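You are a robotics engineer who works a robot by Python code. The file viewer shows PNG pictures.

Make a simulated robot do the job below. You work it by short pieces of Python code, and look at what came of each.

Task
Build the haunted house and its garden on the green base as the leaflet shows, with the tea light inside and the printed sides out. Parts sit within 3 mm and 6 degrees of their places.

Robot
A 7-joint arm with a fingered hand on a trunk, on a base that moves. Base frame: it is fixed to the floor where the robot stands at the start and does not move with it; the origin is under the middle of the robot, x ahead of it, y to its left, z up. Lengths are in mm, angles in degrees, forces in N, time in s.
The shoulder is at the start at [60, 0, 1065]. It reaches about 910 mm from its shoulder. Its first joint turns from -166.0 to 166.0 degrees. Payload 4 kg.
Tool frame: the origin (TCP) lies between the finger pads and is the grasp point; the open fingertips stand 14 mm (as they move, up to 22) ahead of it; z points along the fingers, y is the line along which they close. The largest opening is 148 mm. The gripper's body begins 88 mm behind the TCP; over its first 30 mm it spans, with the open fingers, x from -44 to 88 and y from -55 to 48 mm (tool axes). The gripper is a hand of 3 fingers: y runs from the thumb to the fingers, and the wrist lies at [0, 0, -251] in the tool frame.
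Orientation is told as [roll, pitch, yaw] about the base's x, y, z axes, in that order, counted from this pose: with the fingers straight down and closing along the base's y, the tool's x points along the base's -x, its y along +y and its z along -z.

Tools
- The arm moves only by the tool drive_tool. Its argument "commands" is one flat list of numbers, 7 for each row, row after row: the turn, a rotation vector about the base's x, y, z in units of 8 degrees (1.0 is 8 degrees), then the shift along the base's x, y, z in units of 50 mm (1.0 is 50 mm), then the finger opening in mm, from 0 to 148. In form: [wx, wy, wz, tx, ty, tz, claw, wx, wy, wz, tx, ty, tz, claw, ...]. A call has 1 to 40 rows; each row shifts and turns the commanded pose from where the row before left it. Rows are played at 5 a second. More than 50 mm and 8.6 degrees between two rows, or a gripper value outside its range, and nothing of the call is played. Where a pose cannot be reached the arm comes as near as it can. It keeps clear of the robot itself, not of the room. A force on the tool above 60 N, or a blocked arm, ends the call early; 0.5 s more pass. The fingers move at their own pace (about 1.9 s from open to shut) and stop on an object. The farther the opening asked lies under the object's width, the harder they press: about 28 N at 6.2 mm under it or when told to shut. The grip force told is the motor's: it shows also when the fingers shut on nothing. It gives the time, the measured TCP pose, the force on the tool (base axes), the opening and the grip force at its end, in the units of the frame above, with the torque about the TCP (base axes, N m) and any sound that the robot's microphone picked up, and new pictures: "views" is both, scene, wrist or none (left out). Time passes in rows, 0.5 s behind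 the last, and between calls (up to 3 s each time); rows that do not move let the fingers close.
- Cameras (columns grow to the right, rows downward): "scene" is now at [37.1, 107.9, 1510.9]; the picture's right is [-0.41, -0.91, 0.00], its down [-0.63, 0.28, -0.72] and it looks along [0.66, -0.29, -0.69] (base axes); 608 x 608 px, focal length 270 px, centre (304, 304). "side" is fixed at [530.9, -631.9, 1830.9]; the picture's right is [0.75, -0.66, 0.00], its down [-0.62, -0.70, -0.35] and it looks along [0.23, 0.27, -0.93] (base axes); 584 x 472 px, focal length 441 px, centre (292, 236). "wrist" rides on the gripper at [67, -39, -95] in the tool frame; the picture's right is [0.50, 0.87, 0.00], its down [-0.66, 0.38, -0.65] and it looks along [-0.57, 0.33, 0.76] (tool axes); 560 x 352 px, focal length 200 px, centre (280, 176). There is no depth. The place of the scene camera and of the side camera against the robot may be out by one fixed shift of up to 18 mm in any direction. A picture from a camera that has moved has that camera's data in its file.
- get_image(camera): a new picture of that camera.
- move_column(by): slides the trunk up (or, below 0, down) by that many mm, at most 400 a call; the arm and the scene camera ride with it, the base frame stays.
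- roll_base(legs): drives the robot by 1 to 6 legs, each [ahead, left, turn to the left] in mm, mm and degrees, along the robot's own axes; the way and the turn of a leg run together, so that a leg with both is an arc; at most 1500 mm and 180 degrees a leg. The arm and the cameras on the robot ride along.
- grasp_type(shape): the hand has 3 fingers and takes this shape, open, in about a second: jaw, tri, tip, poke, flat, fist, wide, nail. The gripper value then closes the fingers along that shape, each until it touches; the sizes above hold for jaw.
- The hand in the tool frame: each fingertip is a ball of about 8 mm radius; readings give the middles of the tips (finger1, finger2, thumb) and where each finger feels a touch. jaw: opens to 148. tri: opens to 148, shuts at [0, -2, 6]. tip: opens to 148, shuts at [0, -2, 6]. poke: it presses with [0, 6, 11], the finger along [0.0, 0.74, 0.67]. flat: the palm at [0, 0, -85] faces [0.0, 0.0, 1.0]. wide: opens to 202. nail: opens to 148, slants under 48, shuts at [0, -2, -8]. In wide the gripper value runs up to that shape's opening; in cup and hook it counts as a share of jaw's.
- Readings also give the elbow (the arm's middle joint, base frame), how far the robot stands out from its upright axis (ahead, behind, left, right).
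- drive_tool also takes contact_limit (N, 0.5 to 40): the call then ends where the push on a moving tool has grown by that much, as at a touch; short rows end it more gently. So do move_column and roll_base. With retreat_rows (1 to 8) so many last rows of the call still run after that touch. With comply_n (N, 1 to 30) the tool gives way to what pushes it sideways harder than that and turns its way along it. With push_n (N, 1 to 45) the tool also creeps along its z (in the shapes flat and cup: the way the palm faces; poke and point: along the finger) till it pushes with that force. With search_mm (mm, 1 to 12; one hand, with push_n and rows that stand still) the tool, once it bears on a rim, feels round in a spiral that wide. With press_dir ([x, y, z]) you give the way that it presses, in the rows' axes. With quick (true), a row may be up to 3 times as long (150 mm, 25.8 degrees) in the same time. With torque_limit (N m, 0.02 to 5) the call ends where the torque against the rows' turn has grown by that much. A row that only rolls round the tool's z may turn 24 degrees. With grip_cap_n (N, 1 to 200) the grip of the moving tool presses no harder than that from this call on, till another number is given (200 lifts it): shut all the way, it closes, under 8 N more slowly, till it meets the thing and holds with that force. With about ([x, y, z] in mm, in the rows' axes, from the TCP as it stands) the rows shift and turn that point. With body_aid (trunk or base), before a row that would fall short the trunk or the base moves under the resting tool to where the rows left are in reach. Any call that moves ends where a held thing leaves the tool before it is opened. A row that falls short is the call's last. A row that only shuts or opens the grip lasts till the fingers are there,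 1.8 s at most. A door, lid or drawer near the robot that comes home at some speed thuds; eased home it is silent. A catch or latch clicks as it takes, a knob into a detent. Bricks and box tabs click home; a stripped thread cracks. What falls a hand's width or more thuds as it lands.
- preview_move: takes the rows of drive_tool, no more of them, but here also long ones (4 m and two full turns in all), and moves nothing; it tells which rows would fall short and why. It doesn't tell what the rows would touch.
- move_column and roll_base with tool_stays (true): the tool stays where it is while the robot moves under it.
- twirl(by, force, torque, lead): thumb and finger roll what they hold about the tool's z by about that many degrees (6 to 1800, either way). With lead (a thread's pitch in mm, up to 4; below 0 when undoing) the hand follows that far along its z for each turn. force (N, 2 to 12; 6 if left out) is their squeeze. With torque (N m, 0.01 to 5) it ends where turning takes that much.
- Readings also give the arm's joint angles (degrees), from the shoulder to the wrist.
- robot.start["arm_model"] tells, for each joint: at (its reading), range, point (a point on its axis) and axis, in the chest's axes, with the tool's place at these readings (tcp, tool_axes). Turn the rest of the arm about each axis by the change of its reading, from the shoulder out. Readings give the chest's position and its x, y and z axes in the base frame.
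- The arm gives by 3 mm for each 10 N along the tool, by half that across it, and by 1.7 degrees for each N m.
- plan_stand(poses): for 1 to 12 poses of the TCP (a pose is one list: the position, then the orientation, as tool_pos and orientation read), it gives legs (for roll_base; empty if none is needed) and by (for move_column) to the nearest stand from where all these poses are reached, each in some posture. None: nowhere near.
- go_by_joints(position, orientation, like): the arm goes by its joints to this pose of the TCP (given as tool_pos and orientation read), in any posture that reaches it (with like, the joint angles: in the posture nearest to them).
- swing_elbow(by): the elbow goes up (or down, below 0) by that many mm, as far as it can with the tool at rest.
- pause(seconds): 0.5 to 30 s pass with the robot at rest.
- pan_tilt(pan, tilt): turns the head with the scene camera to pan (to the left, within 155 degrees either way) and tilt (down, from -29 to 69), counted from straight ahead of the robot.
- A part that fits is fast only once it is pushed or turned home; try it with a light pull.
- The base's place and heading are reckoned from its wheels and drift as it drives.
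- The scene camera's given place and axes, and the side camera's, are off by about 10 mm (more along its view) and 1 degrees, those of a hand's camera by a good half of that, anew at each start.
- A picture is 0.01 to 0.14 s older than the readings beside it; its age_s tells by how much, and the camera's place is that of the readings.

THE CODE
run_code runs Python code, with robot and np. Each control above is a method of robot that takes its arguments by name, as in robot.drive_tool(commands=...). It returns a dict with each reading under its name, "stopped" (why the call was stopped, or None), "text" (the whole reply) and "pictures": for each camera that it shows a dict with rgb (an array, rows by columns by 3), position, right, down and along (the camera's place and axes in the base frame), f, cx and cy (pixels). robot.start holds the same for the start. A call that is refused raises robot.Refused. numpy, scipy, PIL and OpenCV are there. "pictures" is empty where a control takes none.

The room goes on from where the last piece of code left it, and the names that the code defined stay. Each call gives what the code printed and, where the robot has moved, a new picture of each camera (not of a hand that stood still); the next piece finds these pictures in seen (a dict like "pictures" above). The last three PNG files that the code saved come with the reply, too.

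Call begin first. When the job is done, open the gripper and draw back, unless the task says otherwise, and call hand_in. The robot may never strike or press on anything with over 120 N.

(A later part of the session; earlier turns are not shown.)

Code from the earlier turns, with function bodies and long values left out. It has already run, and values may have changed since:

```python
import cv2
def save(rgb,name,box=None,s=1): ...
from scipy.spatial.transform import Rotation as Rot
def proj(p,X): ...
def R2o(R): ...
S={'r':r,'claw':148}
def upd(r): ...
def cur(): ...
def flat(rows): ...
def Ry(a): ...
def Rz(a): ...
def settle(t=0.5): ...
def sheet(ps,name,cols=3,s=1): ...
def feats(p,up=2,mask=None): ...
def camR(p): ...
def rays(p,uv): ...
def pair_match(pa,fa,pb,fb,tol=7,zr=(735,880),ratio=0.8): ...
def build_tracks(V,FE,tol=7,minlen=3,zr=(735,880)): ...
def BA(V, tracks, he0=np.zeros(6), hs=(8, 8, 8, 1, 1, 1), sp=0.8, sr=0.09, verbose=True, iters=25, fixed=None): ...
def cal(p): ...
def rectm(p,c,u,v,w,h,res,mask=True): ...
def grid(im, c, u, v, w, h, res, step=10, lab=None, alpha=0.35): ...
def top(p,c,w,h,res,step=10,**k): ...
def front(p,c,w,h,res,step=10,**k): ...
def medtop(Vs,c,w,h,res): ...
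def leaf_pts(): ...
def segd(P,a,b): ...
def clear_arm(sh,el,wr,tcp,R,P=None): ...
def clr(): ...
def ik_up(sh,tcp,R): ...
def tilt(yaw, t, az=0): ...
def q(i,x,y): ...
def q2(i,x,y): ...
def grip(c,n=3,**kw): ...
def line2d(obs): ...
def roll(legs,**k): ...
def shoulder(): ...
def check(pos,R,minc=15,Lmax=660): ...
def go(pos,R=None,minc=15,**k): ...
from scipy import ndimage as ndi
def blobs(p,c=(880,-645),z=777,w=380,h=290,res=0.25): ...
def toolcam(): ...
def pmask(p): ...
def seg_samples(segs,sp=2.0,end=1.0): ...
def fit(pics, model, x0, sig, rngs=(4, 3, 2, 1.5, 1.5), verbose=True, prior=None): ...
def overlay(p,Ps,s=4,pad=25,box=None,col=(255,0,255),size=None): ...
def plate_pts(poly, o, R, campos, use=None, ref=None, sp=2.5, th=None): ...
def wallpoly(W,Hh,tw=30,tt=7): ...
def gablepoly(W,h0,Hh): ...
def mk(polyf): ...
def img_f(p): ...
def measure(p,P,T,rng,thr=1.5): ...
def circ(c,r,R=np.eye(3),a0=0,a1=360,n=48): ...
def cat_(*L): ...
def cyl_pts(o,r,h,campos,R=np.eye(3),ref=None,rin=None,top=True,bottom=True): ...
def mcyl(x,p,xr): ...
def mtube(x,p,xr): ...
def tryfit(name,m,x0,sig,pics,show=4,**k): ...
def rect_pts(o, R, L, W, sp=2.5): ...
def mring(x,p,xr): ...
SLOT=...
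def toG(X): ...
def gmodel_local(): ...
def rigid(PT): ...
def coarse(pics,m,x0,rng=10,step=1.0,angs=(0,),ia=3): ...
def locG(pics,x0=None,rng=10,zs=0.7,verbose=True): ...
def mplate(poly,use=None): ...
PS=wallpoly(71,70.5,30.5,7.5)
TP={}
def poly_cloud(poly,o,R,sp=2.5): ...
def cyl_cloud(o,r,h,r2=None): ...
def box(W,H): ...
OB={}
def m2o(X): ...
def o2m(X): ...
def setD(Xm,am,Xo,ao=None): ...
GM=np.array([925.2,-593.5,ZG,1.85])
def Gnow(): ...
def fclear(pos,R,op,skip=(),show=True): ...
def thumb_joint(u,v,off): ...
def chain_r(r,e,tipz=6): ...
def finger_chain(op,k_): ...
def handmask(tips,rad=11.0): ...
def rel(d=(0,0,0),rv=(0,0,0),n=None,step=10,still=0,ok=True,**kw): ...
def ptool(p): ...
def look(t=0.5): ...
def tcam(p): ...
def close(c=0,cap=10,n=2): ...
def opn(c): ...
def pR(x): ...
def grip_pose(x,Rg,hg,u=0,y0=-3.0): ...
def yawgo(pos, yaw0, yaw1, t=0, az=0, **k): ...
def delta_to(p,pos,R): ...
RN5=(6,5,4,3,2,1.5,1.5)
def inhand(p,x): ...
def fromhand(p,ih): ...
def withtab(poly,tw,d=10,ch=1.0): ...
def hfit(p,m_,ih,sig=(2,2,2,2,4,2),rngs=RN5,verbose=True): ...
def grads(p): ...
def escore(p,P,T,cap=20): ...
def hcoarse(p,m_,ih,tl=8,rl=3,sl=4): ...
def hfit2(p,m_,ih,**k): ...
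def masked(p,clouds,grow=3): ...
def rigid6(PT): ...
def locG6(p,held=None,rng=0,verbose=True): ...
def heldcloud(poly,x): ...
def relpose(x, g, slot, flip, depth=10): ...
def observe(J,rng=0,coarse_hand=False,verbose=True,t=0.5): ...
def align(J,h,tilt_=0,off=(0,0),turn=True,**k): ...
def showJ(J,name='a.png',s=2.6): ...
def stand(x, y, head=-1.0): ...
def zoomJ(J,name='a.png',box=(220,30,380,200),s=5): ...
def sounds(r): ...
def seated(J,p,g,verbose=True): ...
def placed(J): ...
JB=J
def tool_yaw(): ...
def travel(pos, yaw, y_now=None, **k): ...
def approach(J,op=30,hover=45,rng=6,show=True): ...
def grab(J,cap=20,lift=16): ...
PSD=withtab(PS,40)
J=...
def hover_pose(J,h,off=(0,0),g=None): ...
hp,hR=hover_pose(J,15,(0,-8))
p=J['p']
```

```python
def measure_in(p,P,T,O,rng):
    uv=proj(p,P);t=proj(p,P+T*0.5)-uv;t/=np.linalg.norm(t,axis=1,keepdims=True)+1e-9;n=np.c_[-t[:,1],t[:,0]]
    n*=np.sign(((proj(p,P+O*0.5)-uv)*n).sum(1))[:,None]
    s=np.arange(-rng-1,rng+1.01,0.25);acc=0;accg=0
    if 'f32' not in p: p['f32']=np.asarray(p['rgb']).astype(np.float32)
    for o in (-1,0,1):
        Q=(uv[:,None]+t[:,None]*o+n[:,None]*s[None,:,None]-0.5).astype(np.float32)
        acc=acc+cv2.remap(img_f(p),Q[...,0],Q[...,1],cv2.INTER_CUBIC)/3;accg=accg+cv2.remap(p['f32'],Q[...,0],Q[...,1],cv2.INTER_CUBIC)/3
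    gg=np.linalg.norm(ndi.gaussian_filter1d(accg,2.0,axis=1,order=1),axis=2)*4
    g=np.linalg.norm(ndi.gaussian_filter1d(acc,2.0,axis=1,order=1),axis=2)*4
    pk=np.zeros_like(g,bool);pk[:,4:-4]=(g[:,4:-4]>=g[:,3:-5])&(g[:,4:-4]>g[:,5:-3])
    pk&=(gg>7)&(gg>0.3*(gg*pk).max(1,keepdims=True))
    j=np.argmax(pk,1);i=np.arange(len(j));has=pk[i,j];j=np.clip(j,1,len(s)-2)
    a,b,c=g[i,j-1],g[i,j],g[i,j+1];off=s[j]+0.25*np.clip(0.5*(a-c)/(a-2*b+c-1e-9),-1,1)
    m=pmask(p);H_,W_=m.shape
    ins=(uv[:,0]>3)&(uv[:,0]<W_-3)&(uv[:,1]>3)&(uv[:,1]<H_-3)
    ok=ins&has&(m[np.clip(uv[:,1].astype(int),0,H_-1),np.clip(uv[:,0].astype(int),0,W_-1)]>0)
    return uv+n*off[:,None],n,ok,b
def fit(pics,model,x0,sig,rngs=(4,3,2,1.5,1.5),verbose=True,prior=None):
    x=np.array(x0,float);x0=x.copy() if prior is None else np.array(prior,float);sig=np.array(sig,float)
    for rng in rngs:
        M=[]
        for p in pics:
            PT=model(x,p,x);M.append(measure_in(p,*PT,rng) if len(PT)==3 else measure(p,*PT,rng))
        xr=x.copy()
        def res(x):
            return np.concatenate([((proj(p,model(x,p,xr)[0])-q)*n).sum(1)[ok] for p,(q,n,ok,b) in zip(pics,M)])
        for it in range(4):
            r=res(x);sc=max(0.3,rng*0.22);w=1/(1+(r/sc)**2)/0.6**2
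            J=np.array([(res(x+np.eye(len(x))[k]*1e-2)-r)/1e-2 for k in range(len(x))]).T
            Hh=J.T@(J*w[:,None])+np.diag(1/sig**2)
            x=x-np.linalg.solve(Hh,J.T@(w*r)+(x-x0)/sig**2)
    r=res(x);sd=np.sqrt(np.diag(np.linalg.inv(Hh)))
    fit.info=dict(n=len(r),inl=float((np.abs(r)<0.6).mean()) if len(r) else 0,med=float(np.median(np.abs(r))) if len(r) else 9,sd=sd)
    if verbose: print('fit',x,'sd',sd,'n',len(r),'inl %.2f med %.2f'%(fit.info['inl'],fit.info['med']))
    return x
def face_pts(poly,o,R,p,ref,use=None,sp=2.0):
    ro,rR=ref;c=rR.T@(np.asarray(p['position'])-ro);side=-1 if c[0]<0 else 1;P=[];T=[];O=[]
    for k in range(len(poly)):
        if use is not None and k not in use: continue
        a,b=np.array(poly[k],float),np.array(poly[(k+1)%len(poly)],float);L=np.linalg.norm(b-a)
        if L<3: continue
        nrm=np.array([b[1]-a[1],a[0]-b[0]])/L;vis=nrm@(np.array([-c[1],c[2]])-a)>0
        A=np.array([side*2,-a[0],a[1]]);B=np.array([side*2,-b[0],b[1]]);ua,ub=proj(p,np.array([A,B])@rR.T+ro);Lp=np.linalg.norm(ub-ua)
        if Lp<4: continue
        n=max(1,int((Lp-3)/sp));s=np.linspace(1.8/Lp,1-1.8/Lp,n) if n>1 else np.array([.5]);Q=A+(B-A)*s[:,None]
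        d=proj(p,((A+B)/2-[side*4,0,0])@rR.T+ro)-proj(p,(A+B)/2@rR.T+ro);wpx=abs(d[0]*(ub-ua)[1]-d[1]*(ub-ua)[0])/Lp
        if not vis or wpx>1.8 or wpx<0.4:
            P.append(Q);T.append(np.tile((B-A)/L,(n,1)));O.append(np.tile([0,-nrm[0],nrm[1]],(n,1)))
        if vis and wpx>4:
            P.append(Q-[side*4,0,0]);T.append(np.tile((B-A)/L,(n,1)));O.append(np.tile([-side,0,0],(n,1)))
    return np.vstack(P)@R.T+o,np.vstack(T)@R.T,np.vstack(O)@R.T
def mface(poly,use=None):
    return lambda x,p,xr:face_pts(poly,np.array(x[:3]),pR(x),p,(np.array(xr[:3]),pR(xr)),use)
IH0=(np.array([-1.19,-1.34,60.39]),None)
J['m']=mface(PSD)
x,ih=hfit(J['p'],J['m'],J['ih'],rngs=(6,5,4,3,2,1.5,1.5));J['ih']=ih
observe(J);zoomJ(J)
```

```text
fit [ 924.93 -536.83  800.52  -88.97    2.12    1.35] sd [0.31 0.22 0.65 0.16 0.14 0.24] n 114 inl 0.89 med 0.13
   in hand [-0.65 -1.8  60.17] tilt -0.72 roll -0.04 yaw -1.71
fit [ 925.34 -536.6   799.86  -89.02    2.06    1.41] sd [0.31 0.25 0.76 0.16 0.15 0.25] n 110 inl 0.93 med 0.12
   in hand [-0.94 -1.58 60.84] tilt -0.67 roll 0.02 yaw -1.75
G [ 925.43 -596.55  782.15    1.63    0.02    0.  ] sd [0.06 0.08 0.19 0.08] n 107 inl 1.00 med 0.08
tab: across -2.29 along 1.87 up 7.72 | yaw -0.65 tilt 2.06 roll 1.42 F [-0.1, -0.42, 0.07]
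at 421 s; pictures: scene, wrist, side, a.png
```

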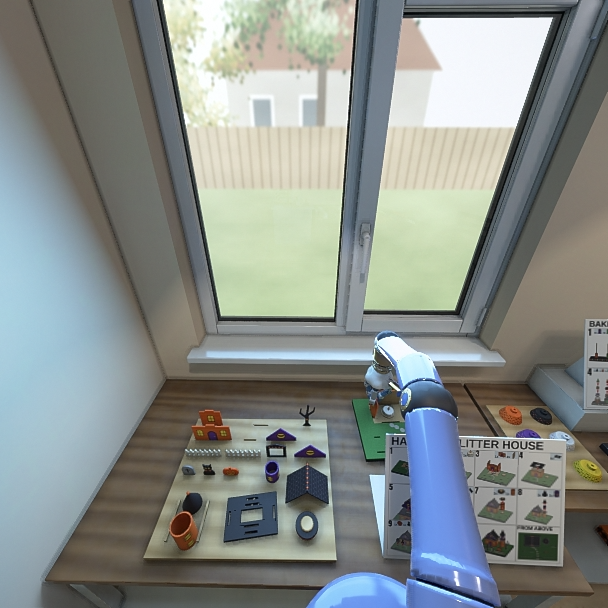

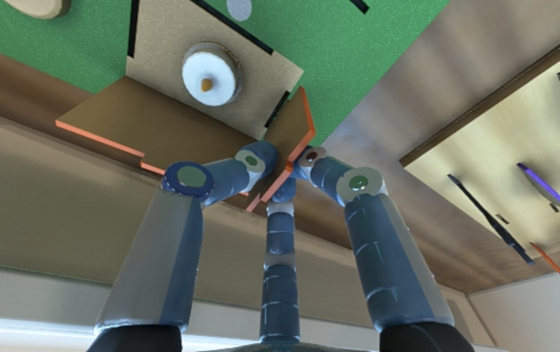

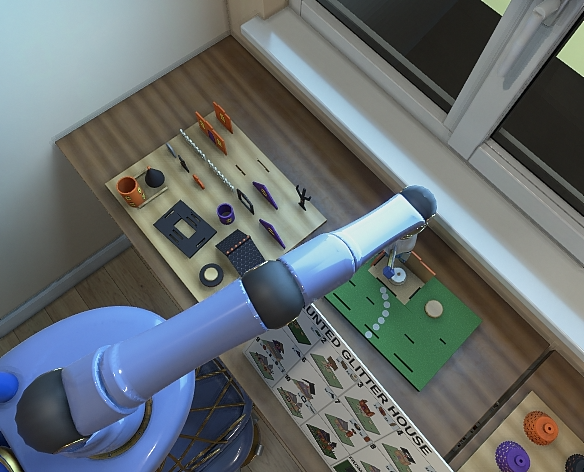

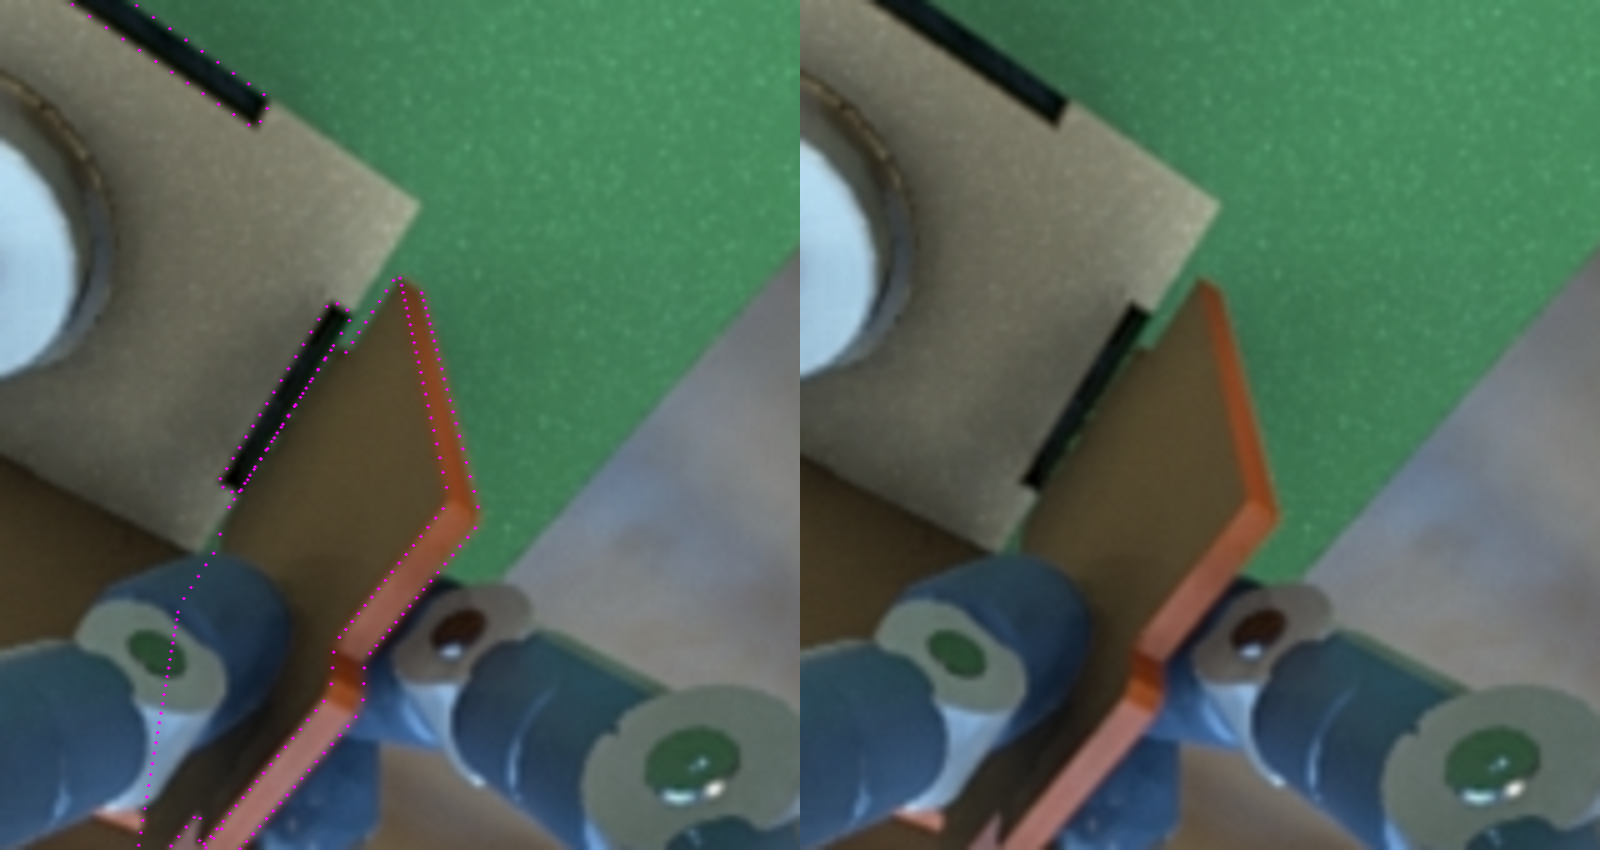

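```python
def ihstr(ih): return 'in hand %s tilt %.2f roll %.2f yaw %.2f'%(ih[0],*np.degrees(np.arcsin([ih[1][1,2],ih[1][0,2],ih[1][1,1]])))
def observe(J,rng=0,lock=False,t=0.5,verbose=False,wide=False):
    p=look(t)
    x,ih=hfit(p,J['m'],J['ih'],sig=(1.5,1.5,1.5,1.5,3,1.5),rngs=(5,4,3,2,1.5,1.5) if wide else (2.5,2,1.5,1.5),verbose=False);hi=fit.info
    xl=fromhand(p,J['ih']);tipf=lambda x:x[:3]+pR(x)@[0,0,-J.get('depth',10)]
    dev=pR(xl).T@(tipf(x)-tipf(xl))
    if lock: J['ih']=ih;print('  lock',ihstr(ih),'inl %.2f n %d'%(hi['inl'],hi['n']),'moved',dev)
    else: x=xl
    g=J['loc'](p,heldcloud(J['poly'],x),rng,verbose);gi=locG6.info
    if gi['n']>60 and gi['inl']>0.7 and J['loc'] is locG6:
        S['D'][2]=g[3]-GM[3];S['D'][:2]+=(g[:3]-m2o(GM[:3]))[:2]
    e,a,Rs,tip=relpose(x,g,J['slot'],J['flip'],J.get('depth',10));J.update(p=p,x=x,g=g,e=e,a=a,Rs=Rs,tip=tip,dev=dev)
    print('tab: across %.2f along %.2f up %.2f | yaw %.2f tilt %.2f roll %.2f'%(*e,*a),'| dev',dev,'inl %.2f | G n %d inl %.2f'%(hi['inl'],gi['n'],gi['inl']),'F',S['r']['mean force'])
    return J
align(J,30,off=(0,-2));observe(J,lock=True);zoomJ(J)
x,ih=hfit(J['p'],mplate(PSD),J['ih'],rngs=(1.5,1.5))
```

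```text
lock in hand [-1.41 -1.16 61.02] tilt -0.95 roll 0.26 yaw -1.81 inl 0.95 n 110 moved [-0.48  0.49 -0.19]
tab: across -1.17 along -1.73 up 29.24 | yaw -0.43 tilt 0.73 roll 0.26 | dev [-0.48  0.49 -0.19] inl 0.95 | G n 136 inl 1.00 F [0.19, 0.3, -0.48]
fit [ 921.84 -538.39  819.85  -88.89    0.89    0.27] sd [0.3  0.19 0.68 0.2  0.15 0.26] n 72 inl 0.96 med 0.04
   in hand [-1.32 -1.22 60.83] tilt -1.09 roll 0.29 yaw -1.87
at 423 s; pictures: scene, wrist, side, a.png
```

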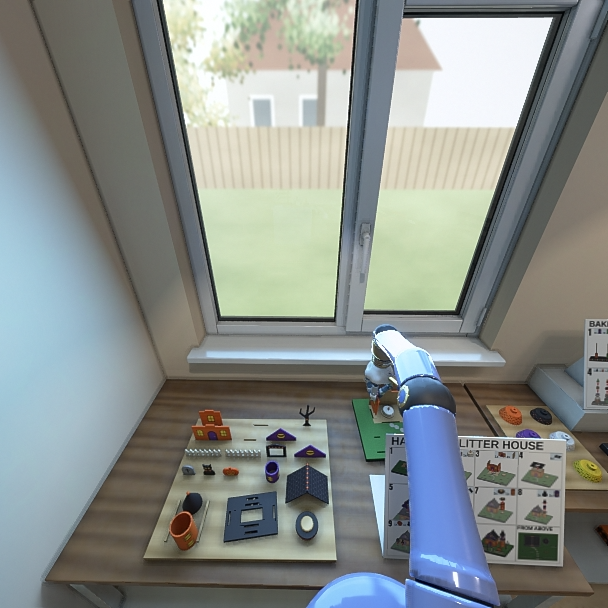

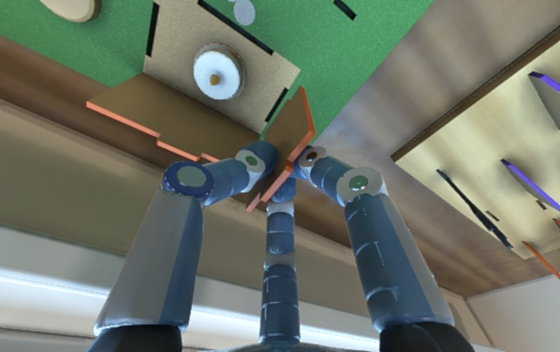

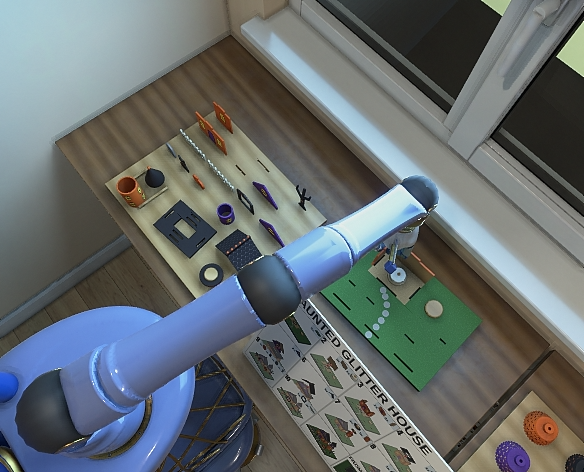

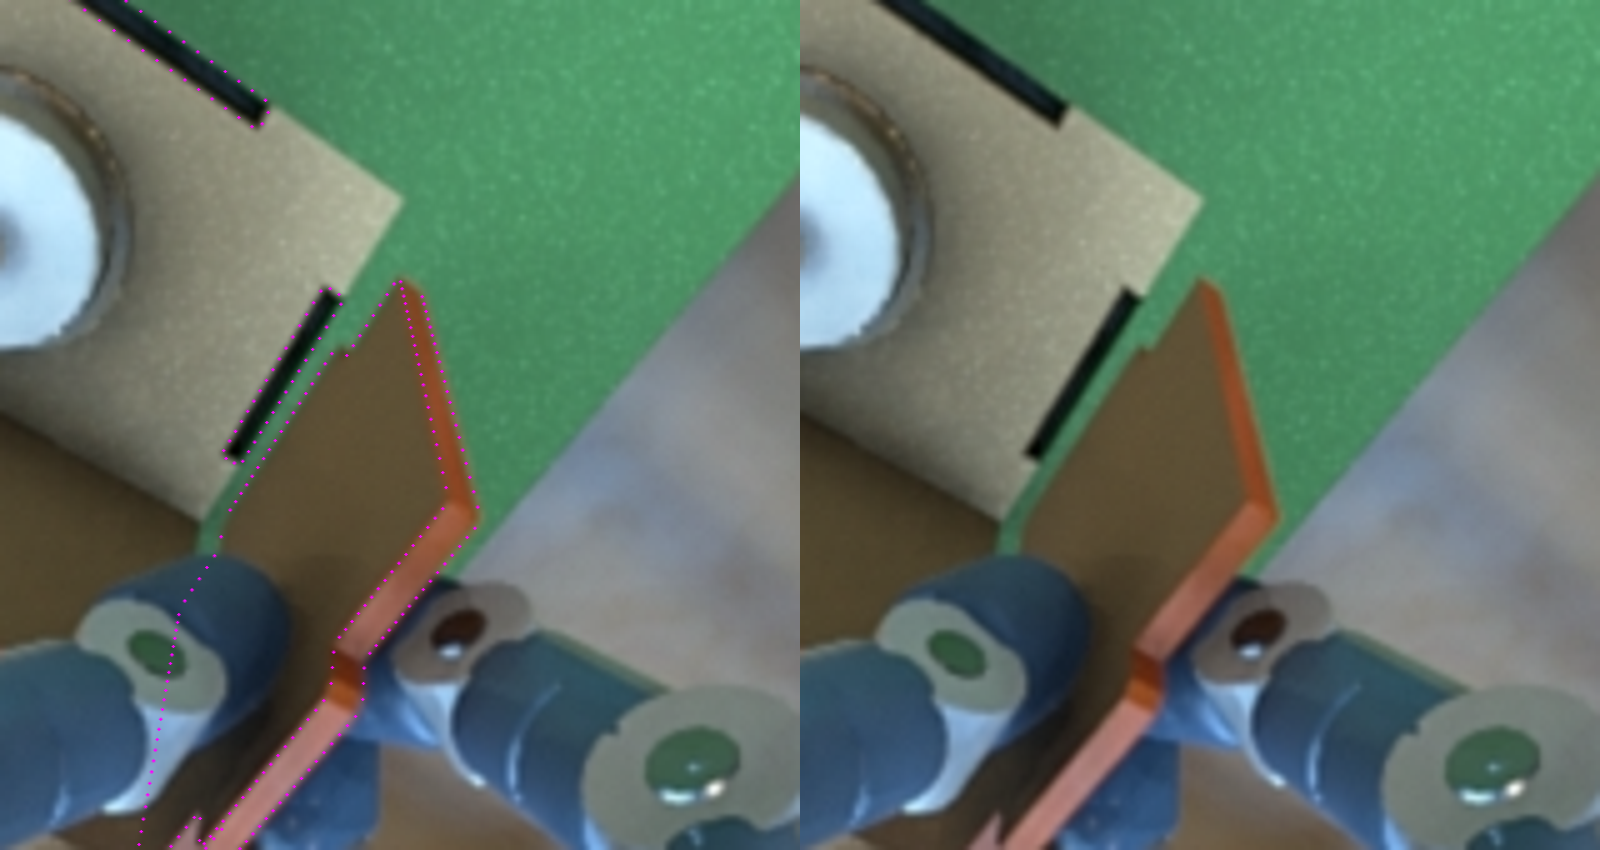

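```python
def servo(J,h=1.5,off=(0,0),tol=0.15,tilt_=0,maxit=5):
    for it in range(maxit):
        e,a=J['e'],J['a'];turn=abs(a[0])>0.25 or abs(a[1]-tilt_)>0.5 or abs(a[2])>0.4
        if not turn and abs(e[0]-off[0])<tol and abs(e[1]-off[1])<tol*2.3 and abs(e[2]-h)<1.0: return True
        align(J,h+(1.5 if turn else 0),tilt_=tilt_,off=off,turn=turn);observe(J)
    return False
def down(J,d,lim=1.5,step=0.5):
    r=rel([0,0,-d],step=step,contact_limit=lim);s=sounds(r)
    if s: print(s)
    observe(J);return r
align(J,10);observe(J)
servo(J);down(J,6);zoomJ(J)
```

```text
tab: across 0.14 along 0.93 up 10.24 | yaw 0.08 tilt -0.25 roll 0.23 | dev [-0.01  0.01 -0.36] inl 0.95 | G n 106 inl 1.00 F [0.02, 0.32, 0.17]
tab: across 0.38 along 0.22 up 1.03 | yaw 0.08 tilt -0.33 roll 0.15 | dev [ 0.55 -0.41 -0.13] inl 0.94 | G n 109 inl 1.00 F [-0.36, -0.11, -0.29]
tab: across 0.41 along -0.55 up 1.92 | yaw 0.08 tilt -0.25 roll 0.26 | dev [ 0.15 -0.   -0.24] inl 0.82 | G n 113 inl 1.00 F [0.13, 0.12, -0.02]
tab: across -0.67 along -0.41 up 1.51 | yaw 0.09 tilt -0.24 roll 0.24 | dev [-0.19  0.16  0.19] inl 0.94 | G n 109 inl 1.00 F [-0.04, -0.05, 0.07]
tab: across 0.32 along 0.65 up 1.14 | yaw 0.08 tilt -0.26 roll 0.15 | dev [ 0.64 -0.48  0.01] inl 0.87 | G n 108 inl 1.00 F [0.2, 0.06, 0.07]
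tab: across 0.32 along -0.19 up 1.66 | yaw 0.07 tilt -0.30 roll 0.10 | dev [-0.02  0.06  0.02] inl 0.78 | G n 110 inl 1.00 F [0.44, 0.47, -0.21]
tab: across 0.16 along -0.11 up -4.03 | yaw 0.08 tilt -0.30 roll 0.16 | dev [-0.15  0.26  0.45] inl 0.94 | G n 109 inl 1.00 F [-0.32, 0.43, -0.14]
at 433 s; pictures: scene, wrist, side, a.png
```

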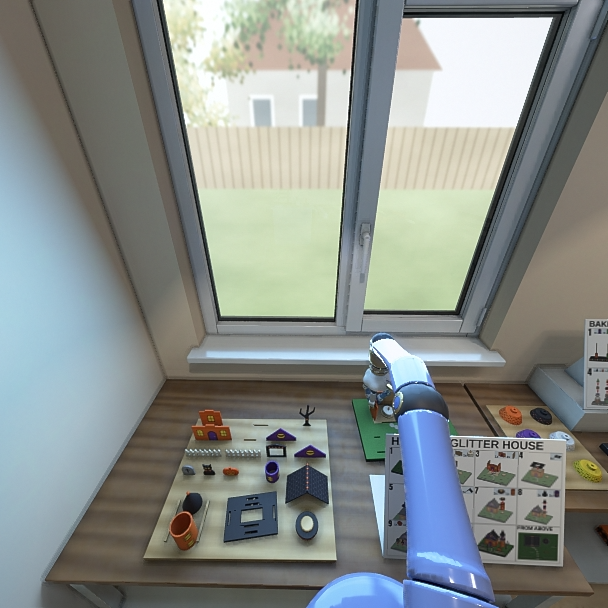

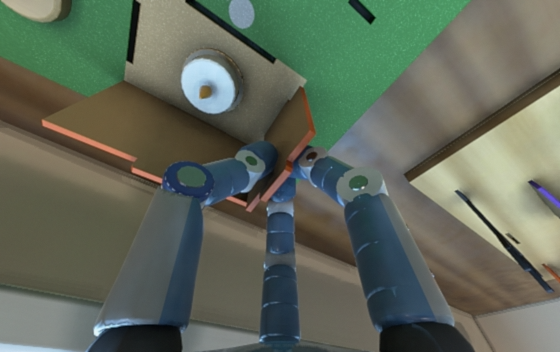

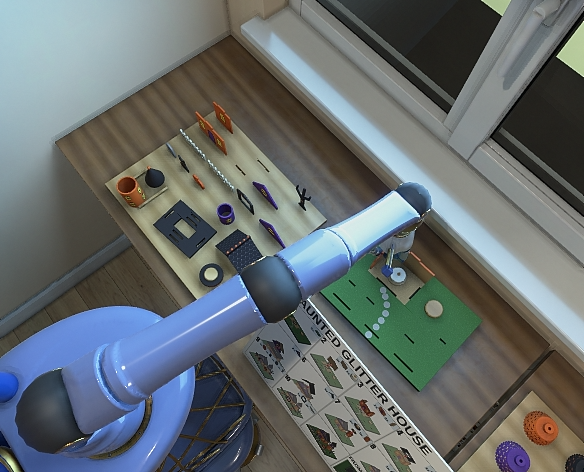

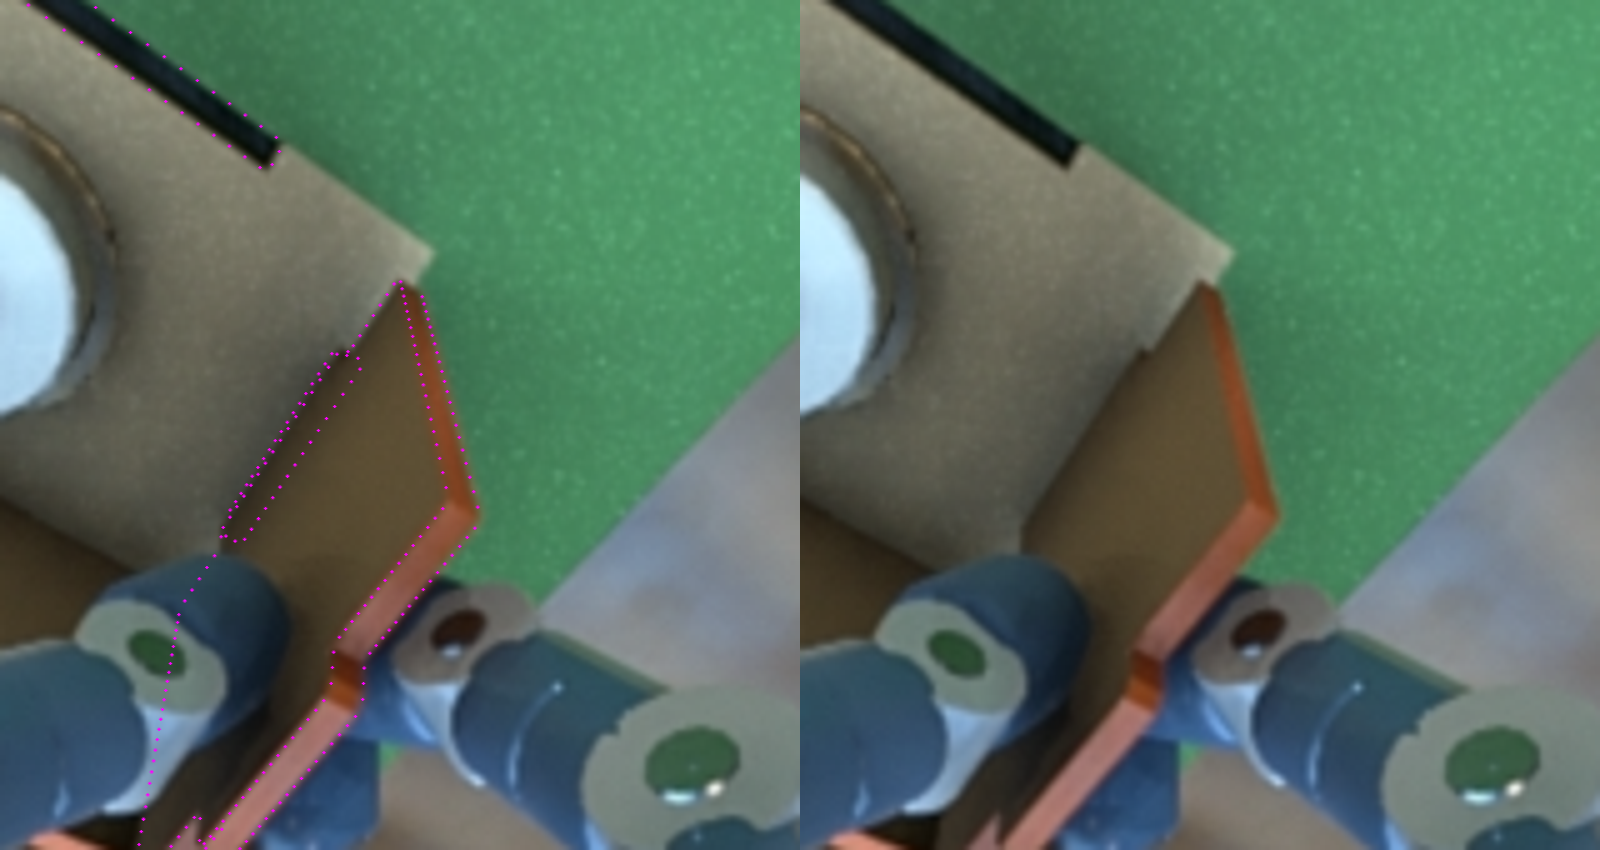

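```python
def seat(J,d=8,lim=4):
    r=down(J,d,lim,0.5)
    if S['r']['mean force'][2]<2 and J['e'][2]>-J.get('depth',10)+0.6: print('not home?')
def release(op=26,up=40):
    f=S['r']['mean force'][2]
    if f>2.5: rel([0,0,(f-1.5)*0.3])
    S['claw']=op
    upd(robot.drive_tool(commands=flat([[0]*6+[c] for c in np.linspace(6,op,5)])));r=settle(0.5)
    rel([0,0,up],step=5)
seat(J);release();placed(J);JL=J
go([905,-545,915],tilt(-30,0),claw=110);p=look();g=locG6(p)
Ps=[]
for K in (JB,JL): x,m_=seated(K,p,g);Ps.append(m_(x,p,x)[0])
save(overlay(p,Ps,s=2.6,box=[0,0,560,352]),'a.png')
```

```text
tab: across -0.55 along -0.07 up -11.53 | yaw 0.08 tilt -0.25 roll 0.19 | dev [-1.2   1.26  0.27] inl 0.87 | G n 108 inl 1.00 F [0.17, -0.24, 0.13]
G [ 926.31 -597.47  781.22    1.68   -0.01    0.02] sd [0.06 0.13 0.3  0.04] n 209 inl 0.99 med 0.08
back seated: offset [ 0.74 -0.52  0.72] angles [-0.25  0.4   0.15] inl 0.86 n 153
sideL seated: offset [-0.43  0.03 -0.05] angles [0.33 0.31 0.11] inl 1.00 n 117
at 444 s; pictures: scene, wrist, side, a.png
```

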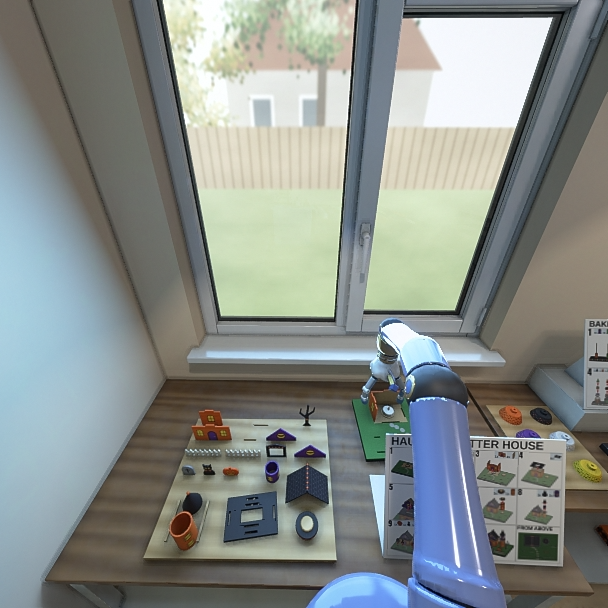

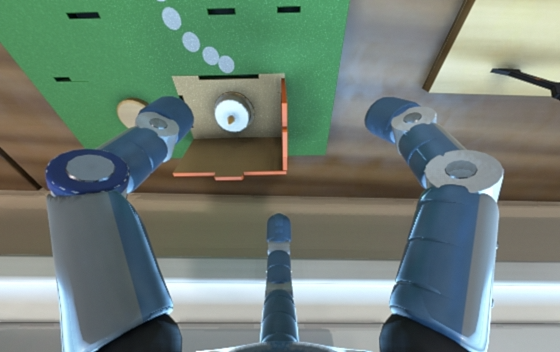

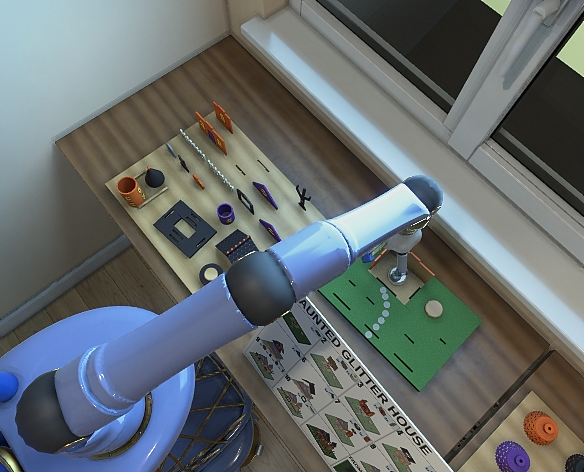

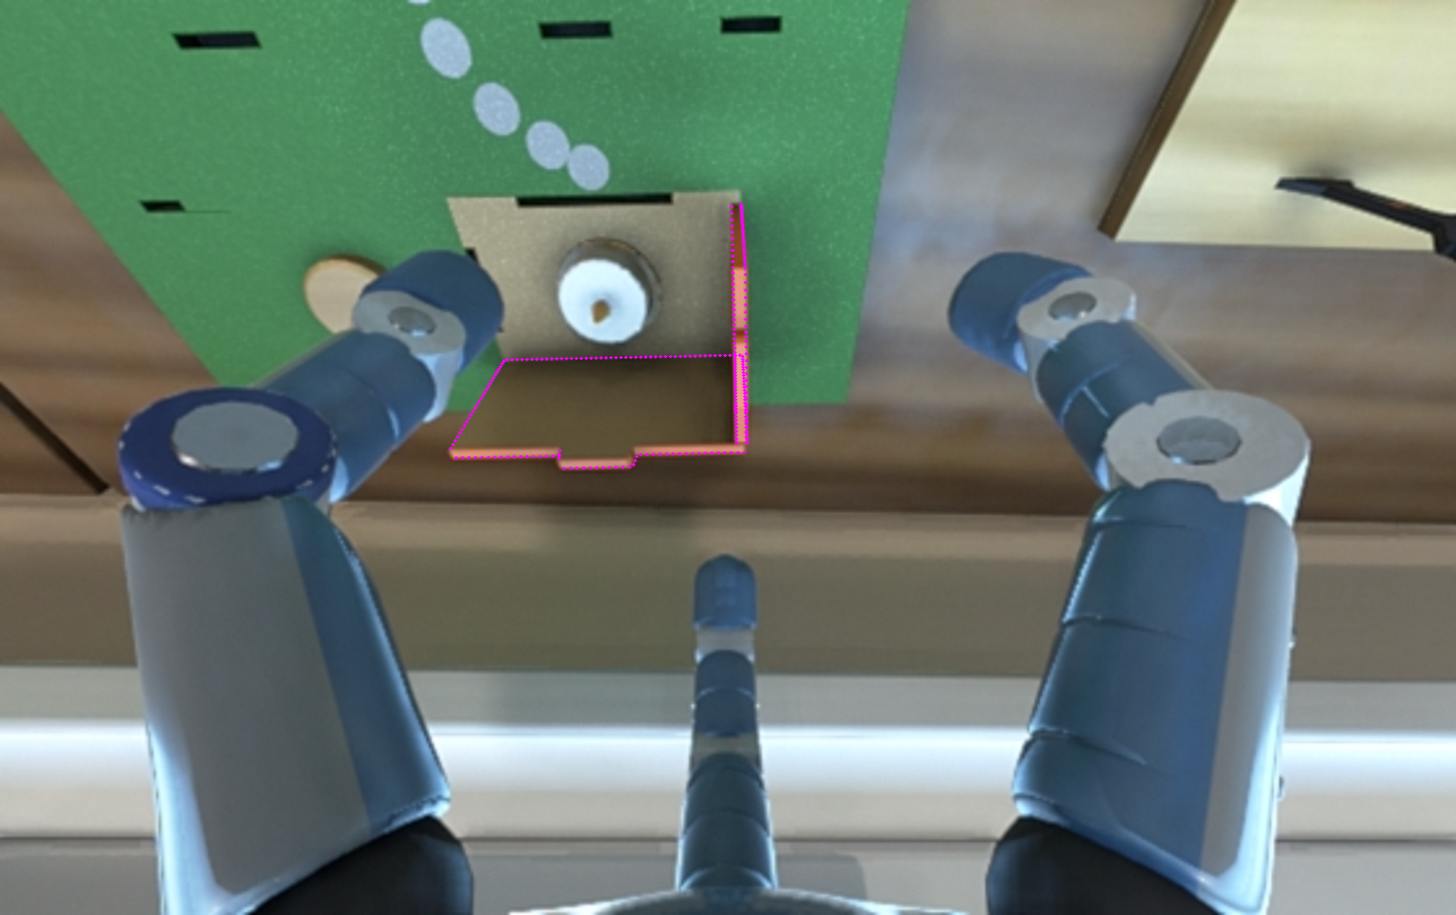

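```python
def align(J,h,tilt_=0,off=(0,0),turn=True,gain=1.0,**k):
    Rs=J['Rs'];tp,tR=ptool(J['p'])
    dR=Rs@Ry(tilt_)@(pR(J['x'])).T if turn else np.eye(3)
    tip2=J['tip']+Rs@(np.array([off[0],off[1],h])-J['e'])*gain
    tp2=tip2+dR@(tp-J['tip'])
    k.setdefault('step',4)
    return rel(tp2-tp,Rot.from_matrix(dR).as_rotvec(degrees=True),**k)
def servo(J,h=1.5,off=(0,0),tol=0.22,tilt_=0,maxit=7):
    for it in range(maxit):
        e,a=J['e'],J['a'];turn=abs(a[0])>0.25 or abs(a[1]-tilt_)>0.6 or abs(a[2])>0.45
        if not turn and abs(e[0]-off[0])<tol and abs(e[1]-off[1])<tol*2 and abs(e[2]-h)<1.0: return True
        small=np.linalg.norm(e-[off[0],off[1],h])<1.5 and not turn
        align(J,h+(1.5 if turn else 0),tilt_=tilt_,off=off,turn=turn,gain=0.65 if small else 1);observe(J)
    return False
def grab(J,cap=20,lift=16,high=90):
    x,p,m0=J['x0'],J['p0'],J['m0'];setD(J['xm'],-1.05,x[:3])
    f=lambda x:grip_pose(x,J['RG'],J['hg'],J.get('u',0),J.get('y0',-2.8))
    d,rv=delta_to(p,*f(x));rel([d[0],d[1],0],rv);rel([0,0,d[2]],step=4,contact_limit=3,ok=False)
    for it in range(3):
        p=look();x=fit([p],m0,x,[2,2,.7,.5,1,.2],rngs=(4,3,2,1.5,1.5));d,rv=delta_to(p,*f(x))
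        if np.hypot(d[0],d[1])<0.7 and abs(d[2])<1.5: break
        rel(d*0.8)
    print('left',d,rv);J['x1']=x;J['p1']=p
    close(0,cap);ih=inhand(p,x);print(ihstr(ih));r=rel([0,0,lift],step=1.5,contact_limit=6,ok=False);J['p2']=look()
    rel([0,0,high],step=6)
    J['m']=mface(J['poly'],J.get('use'));p=look();x,J['ih']=hfit(p,J['m'],ih,sig=(1.5,1.5,1.5,1.5,2,1.5),rngs=(4,3,2,1.5,1.5));J['p']=p
    del OB[J['key']]
    sheet([overlay(J['p2'],np.zeros((1,3)),s=3.5,box=[190,20,400,260]),overlay(p,J['m'](x,p,x)[0],s=3.5,box=[190,20,400,260])],'b.png',2)
J=dict(name='sideR',key='sideA',xm=TP['sideA'],poly0=PS,poly=PSD,RG=tilt(-90,0),hg=60,slot=SLOT['sideR'],flip=0,loc=locG6)
go([840,-430,985],tilt(-90,0),claw=30)
stand(219,-130)
go([870,10,950])
approach(J);print(S['r']['joint angles'])
```

```text
base [218.0, -131.4, -0.9] chest [219.5, -130.9, 1146.3] t 448.8 None [663.0, 327.0, 329.0, 325.0]
finger clearance {'front': 11.1, 'fenceA': 79.4, 'fenceB': 105.3}
fit [885.36  23.81 776.45  -1.47   0.05   0.04] sd [0.18 0.25 0.48 0.2  0.15 0.17] n 88 inl 0.92 med 0.10
[-15.5, 66.6, 1.2, 49.4, -1.0, 63.7, 16.4]
at 451 s; pictures: scene, wrist, side, a.png
```

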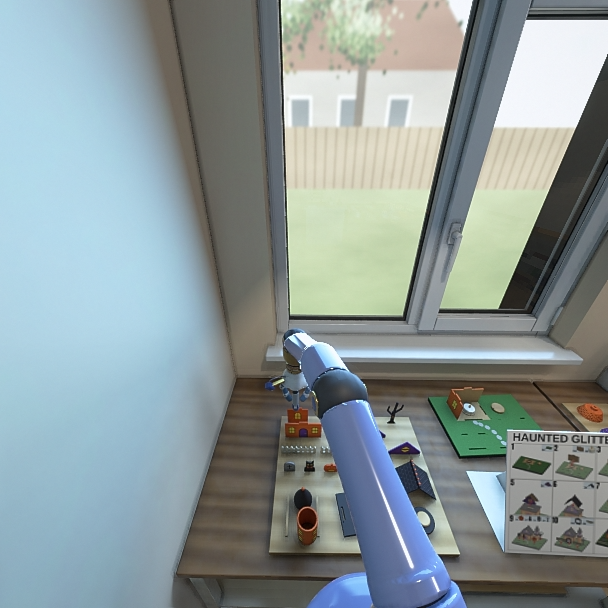

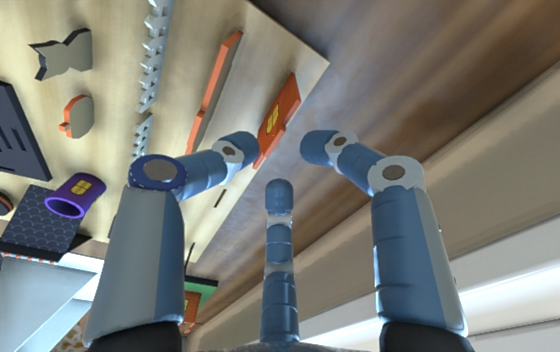

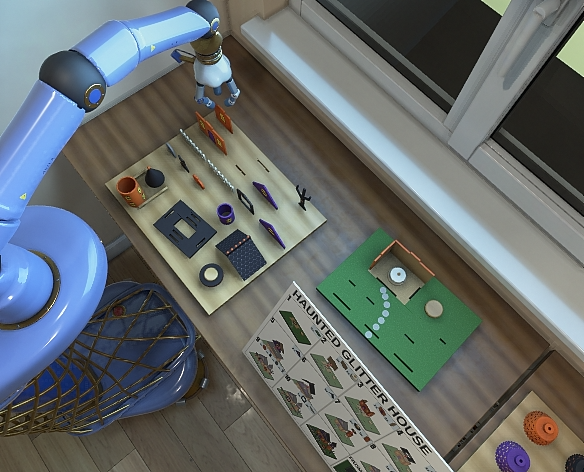

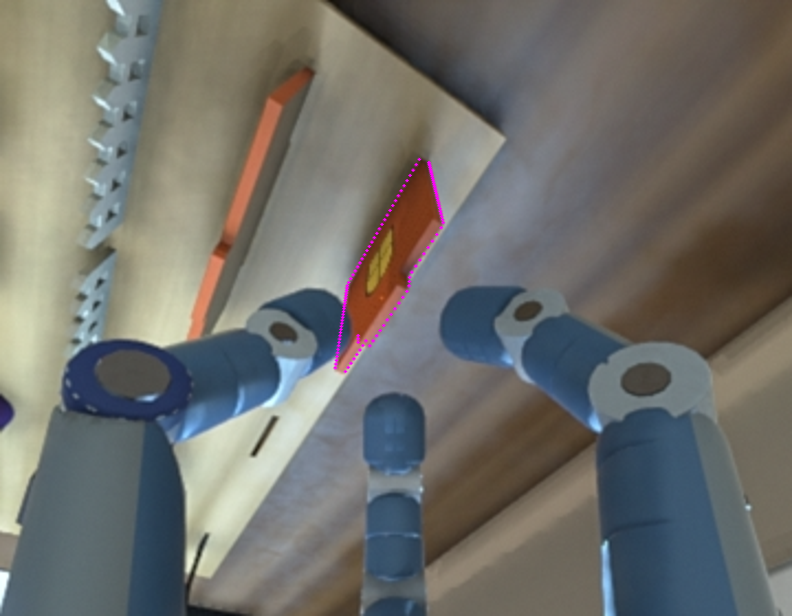

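```python
grab(J)
go([840,-130,990],step=15)
stand(227,-610)
travel([860,-630,975],2,step=15,ang=4)
hp,hR=hover_pose(J,15,(0,4));print(hp,R2o(hR));fclear(hp-[0,0,25],hR,26)
go(hp+[0,0,75],hR,step=15);print(clr(),S['r']['joint angles'])
observe(J,rng=10,lock=True,wide=True);showJ(J)
```

```text
drift [-0.46 -7.47 -0.29]
fit [886.85  24.16 776.12  -1.61   0.12   0.14] sd [0.21 0.27 0.5  0.19 0.17 0.16] n 85 inl 0.84 med 0.11
left [-0.06  0.22  0.24] [ 0.01 -0.04 -0.07]
open 4.2 gf 19.9 tips [[6.1, 2.5, 5.2], [-5.0, 3.3, 4.7], [0.7, -10.6, 4.8]] F [-0.16, 0.02, -0.09] ['touch: [-, -, [-0.4, -6.3, 5.3]]']
in hand [ 0.23 -2.82 65.76] tilt 0.08 roll -0.14 yaw 0.07
fit [887.17  25.2  881.89  -0.62  -0.83   0.93] sd [0.19 0.32 0.76 0.15 0.13 0.27] n 114 inl 0.91 med 0.12
   in hand [ 0.52 -2.31 65.49] tilt -0.91 roll -0.98 yaw -0.91
base [216.8, -615.8, -1.3] chest [214.5, -613.7, 1145.9] t 470.8 None [669.0, 327.0, 329.0, 264.0]
base [222.5, -612.1, -1.5] chest [224.3, -614.0, 1146.1] t 471.7 None [669.0, 325.0, 329.0, 264.0]
[ 920.7  -656.1   871.95] [-0.91 -0.98  0.66]
finger clearance {'back': 6.9, 'tea': 41.8, 'sideL': 81.7}
{'upper': 193, 'fore': 169, 'hand': 187, 'cam': 136} [9.4, 63.6, 18.9, 46.8, -18.8, 71.0, -86.5]
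  lock in hand [ 0.66 -2.28 65.36] tilt -0.96 roll -1.09 yaw -1.10 inl 0.93 n 114 moved [0.04 0.15 0.13]
tab: across -2.28 along 2.52 up 89.83 | yaw 0.34 tilt -0.03 roll 0.19 | dev [0.04 0.15 0.13] inl 0.93 | G n 236 inl 0.99 F [0.16, 0.44, -0.38]
at 479 s; pictures: scene, wrist, side, b.png, a.png
```

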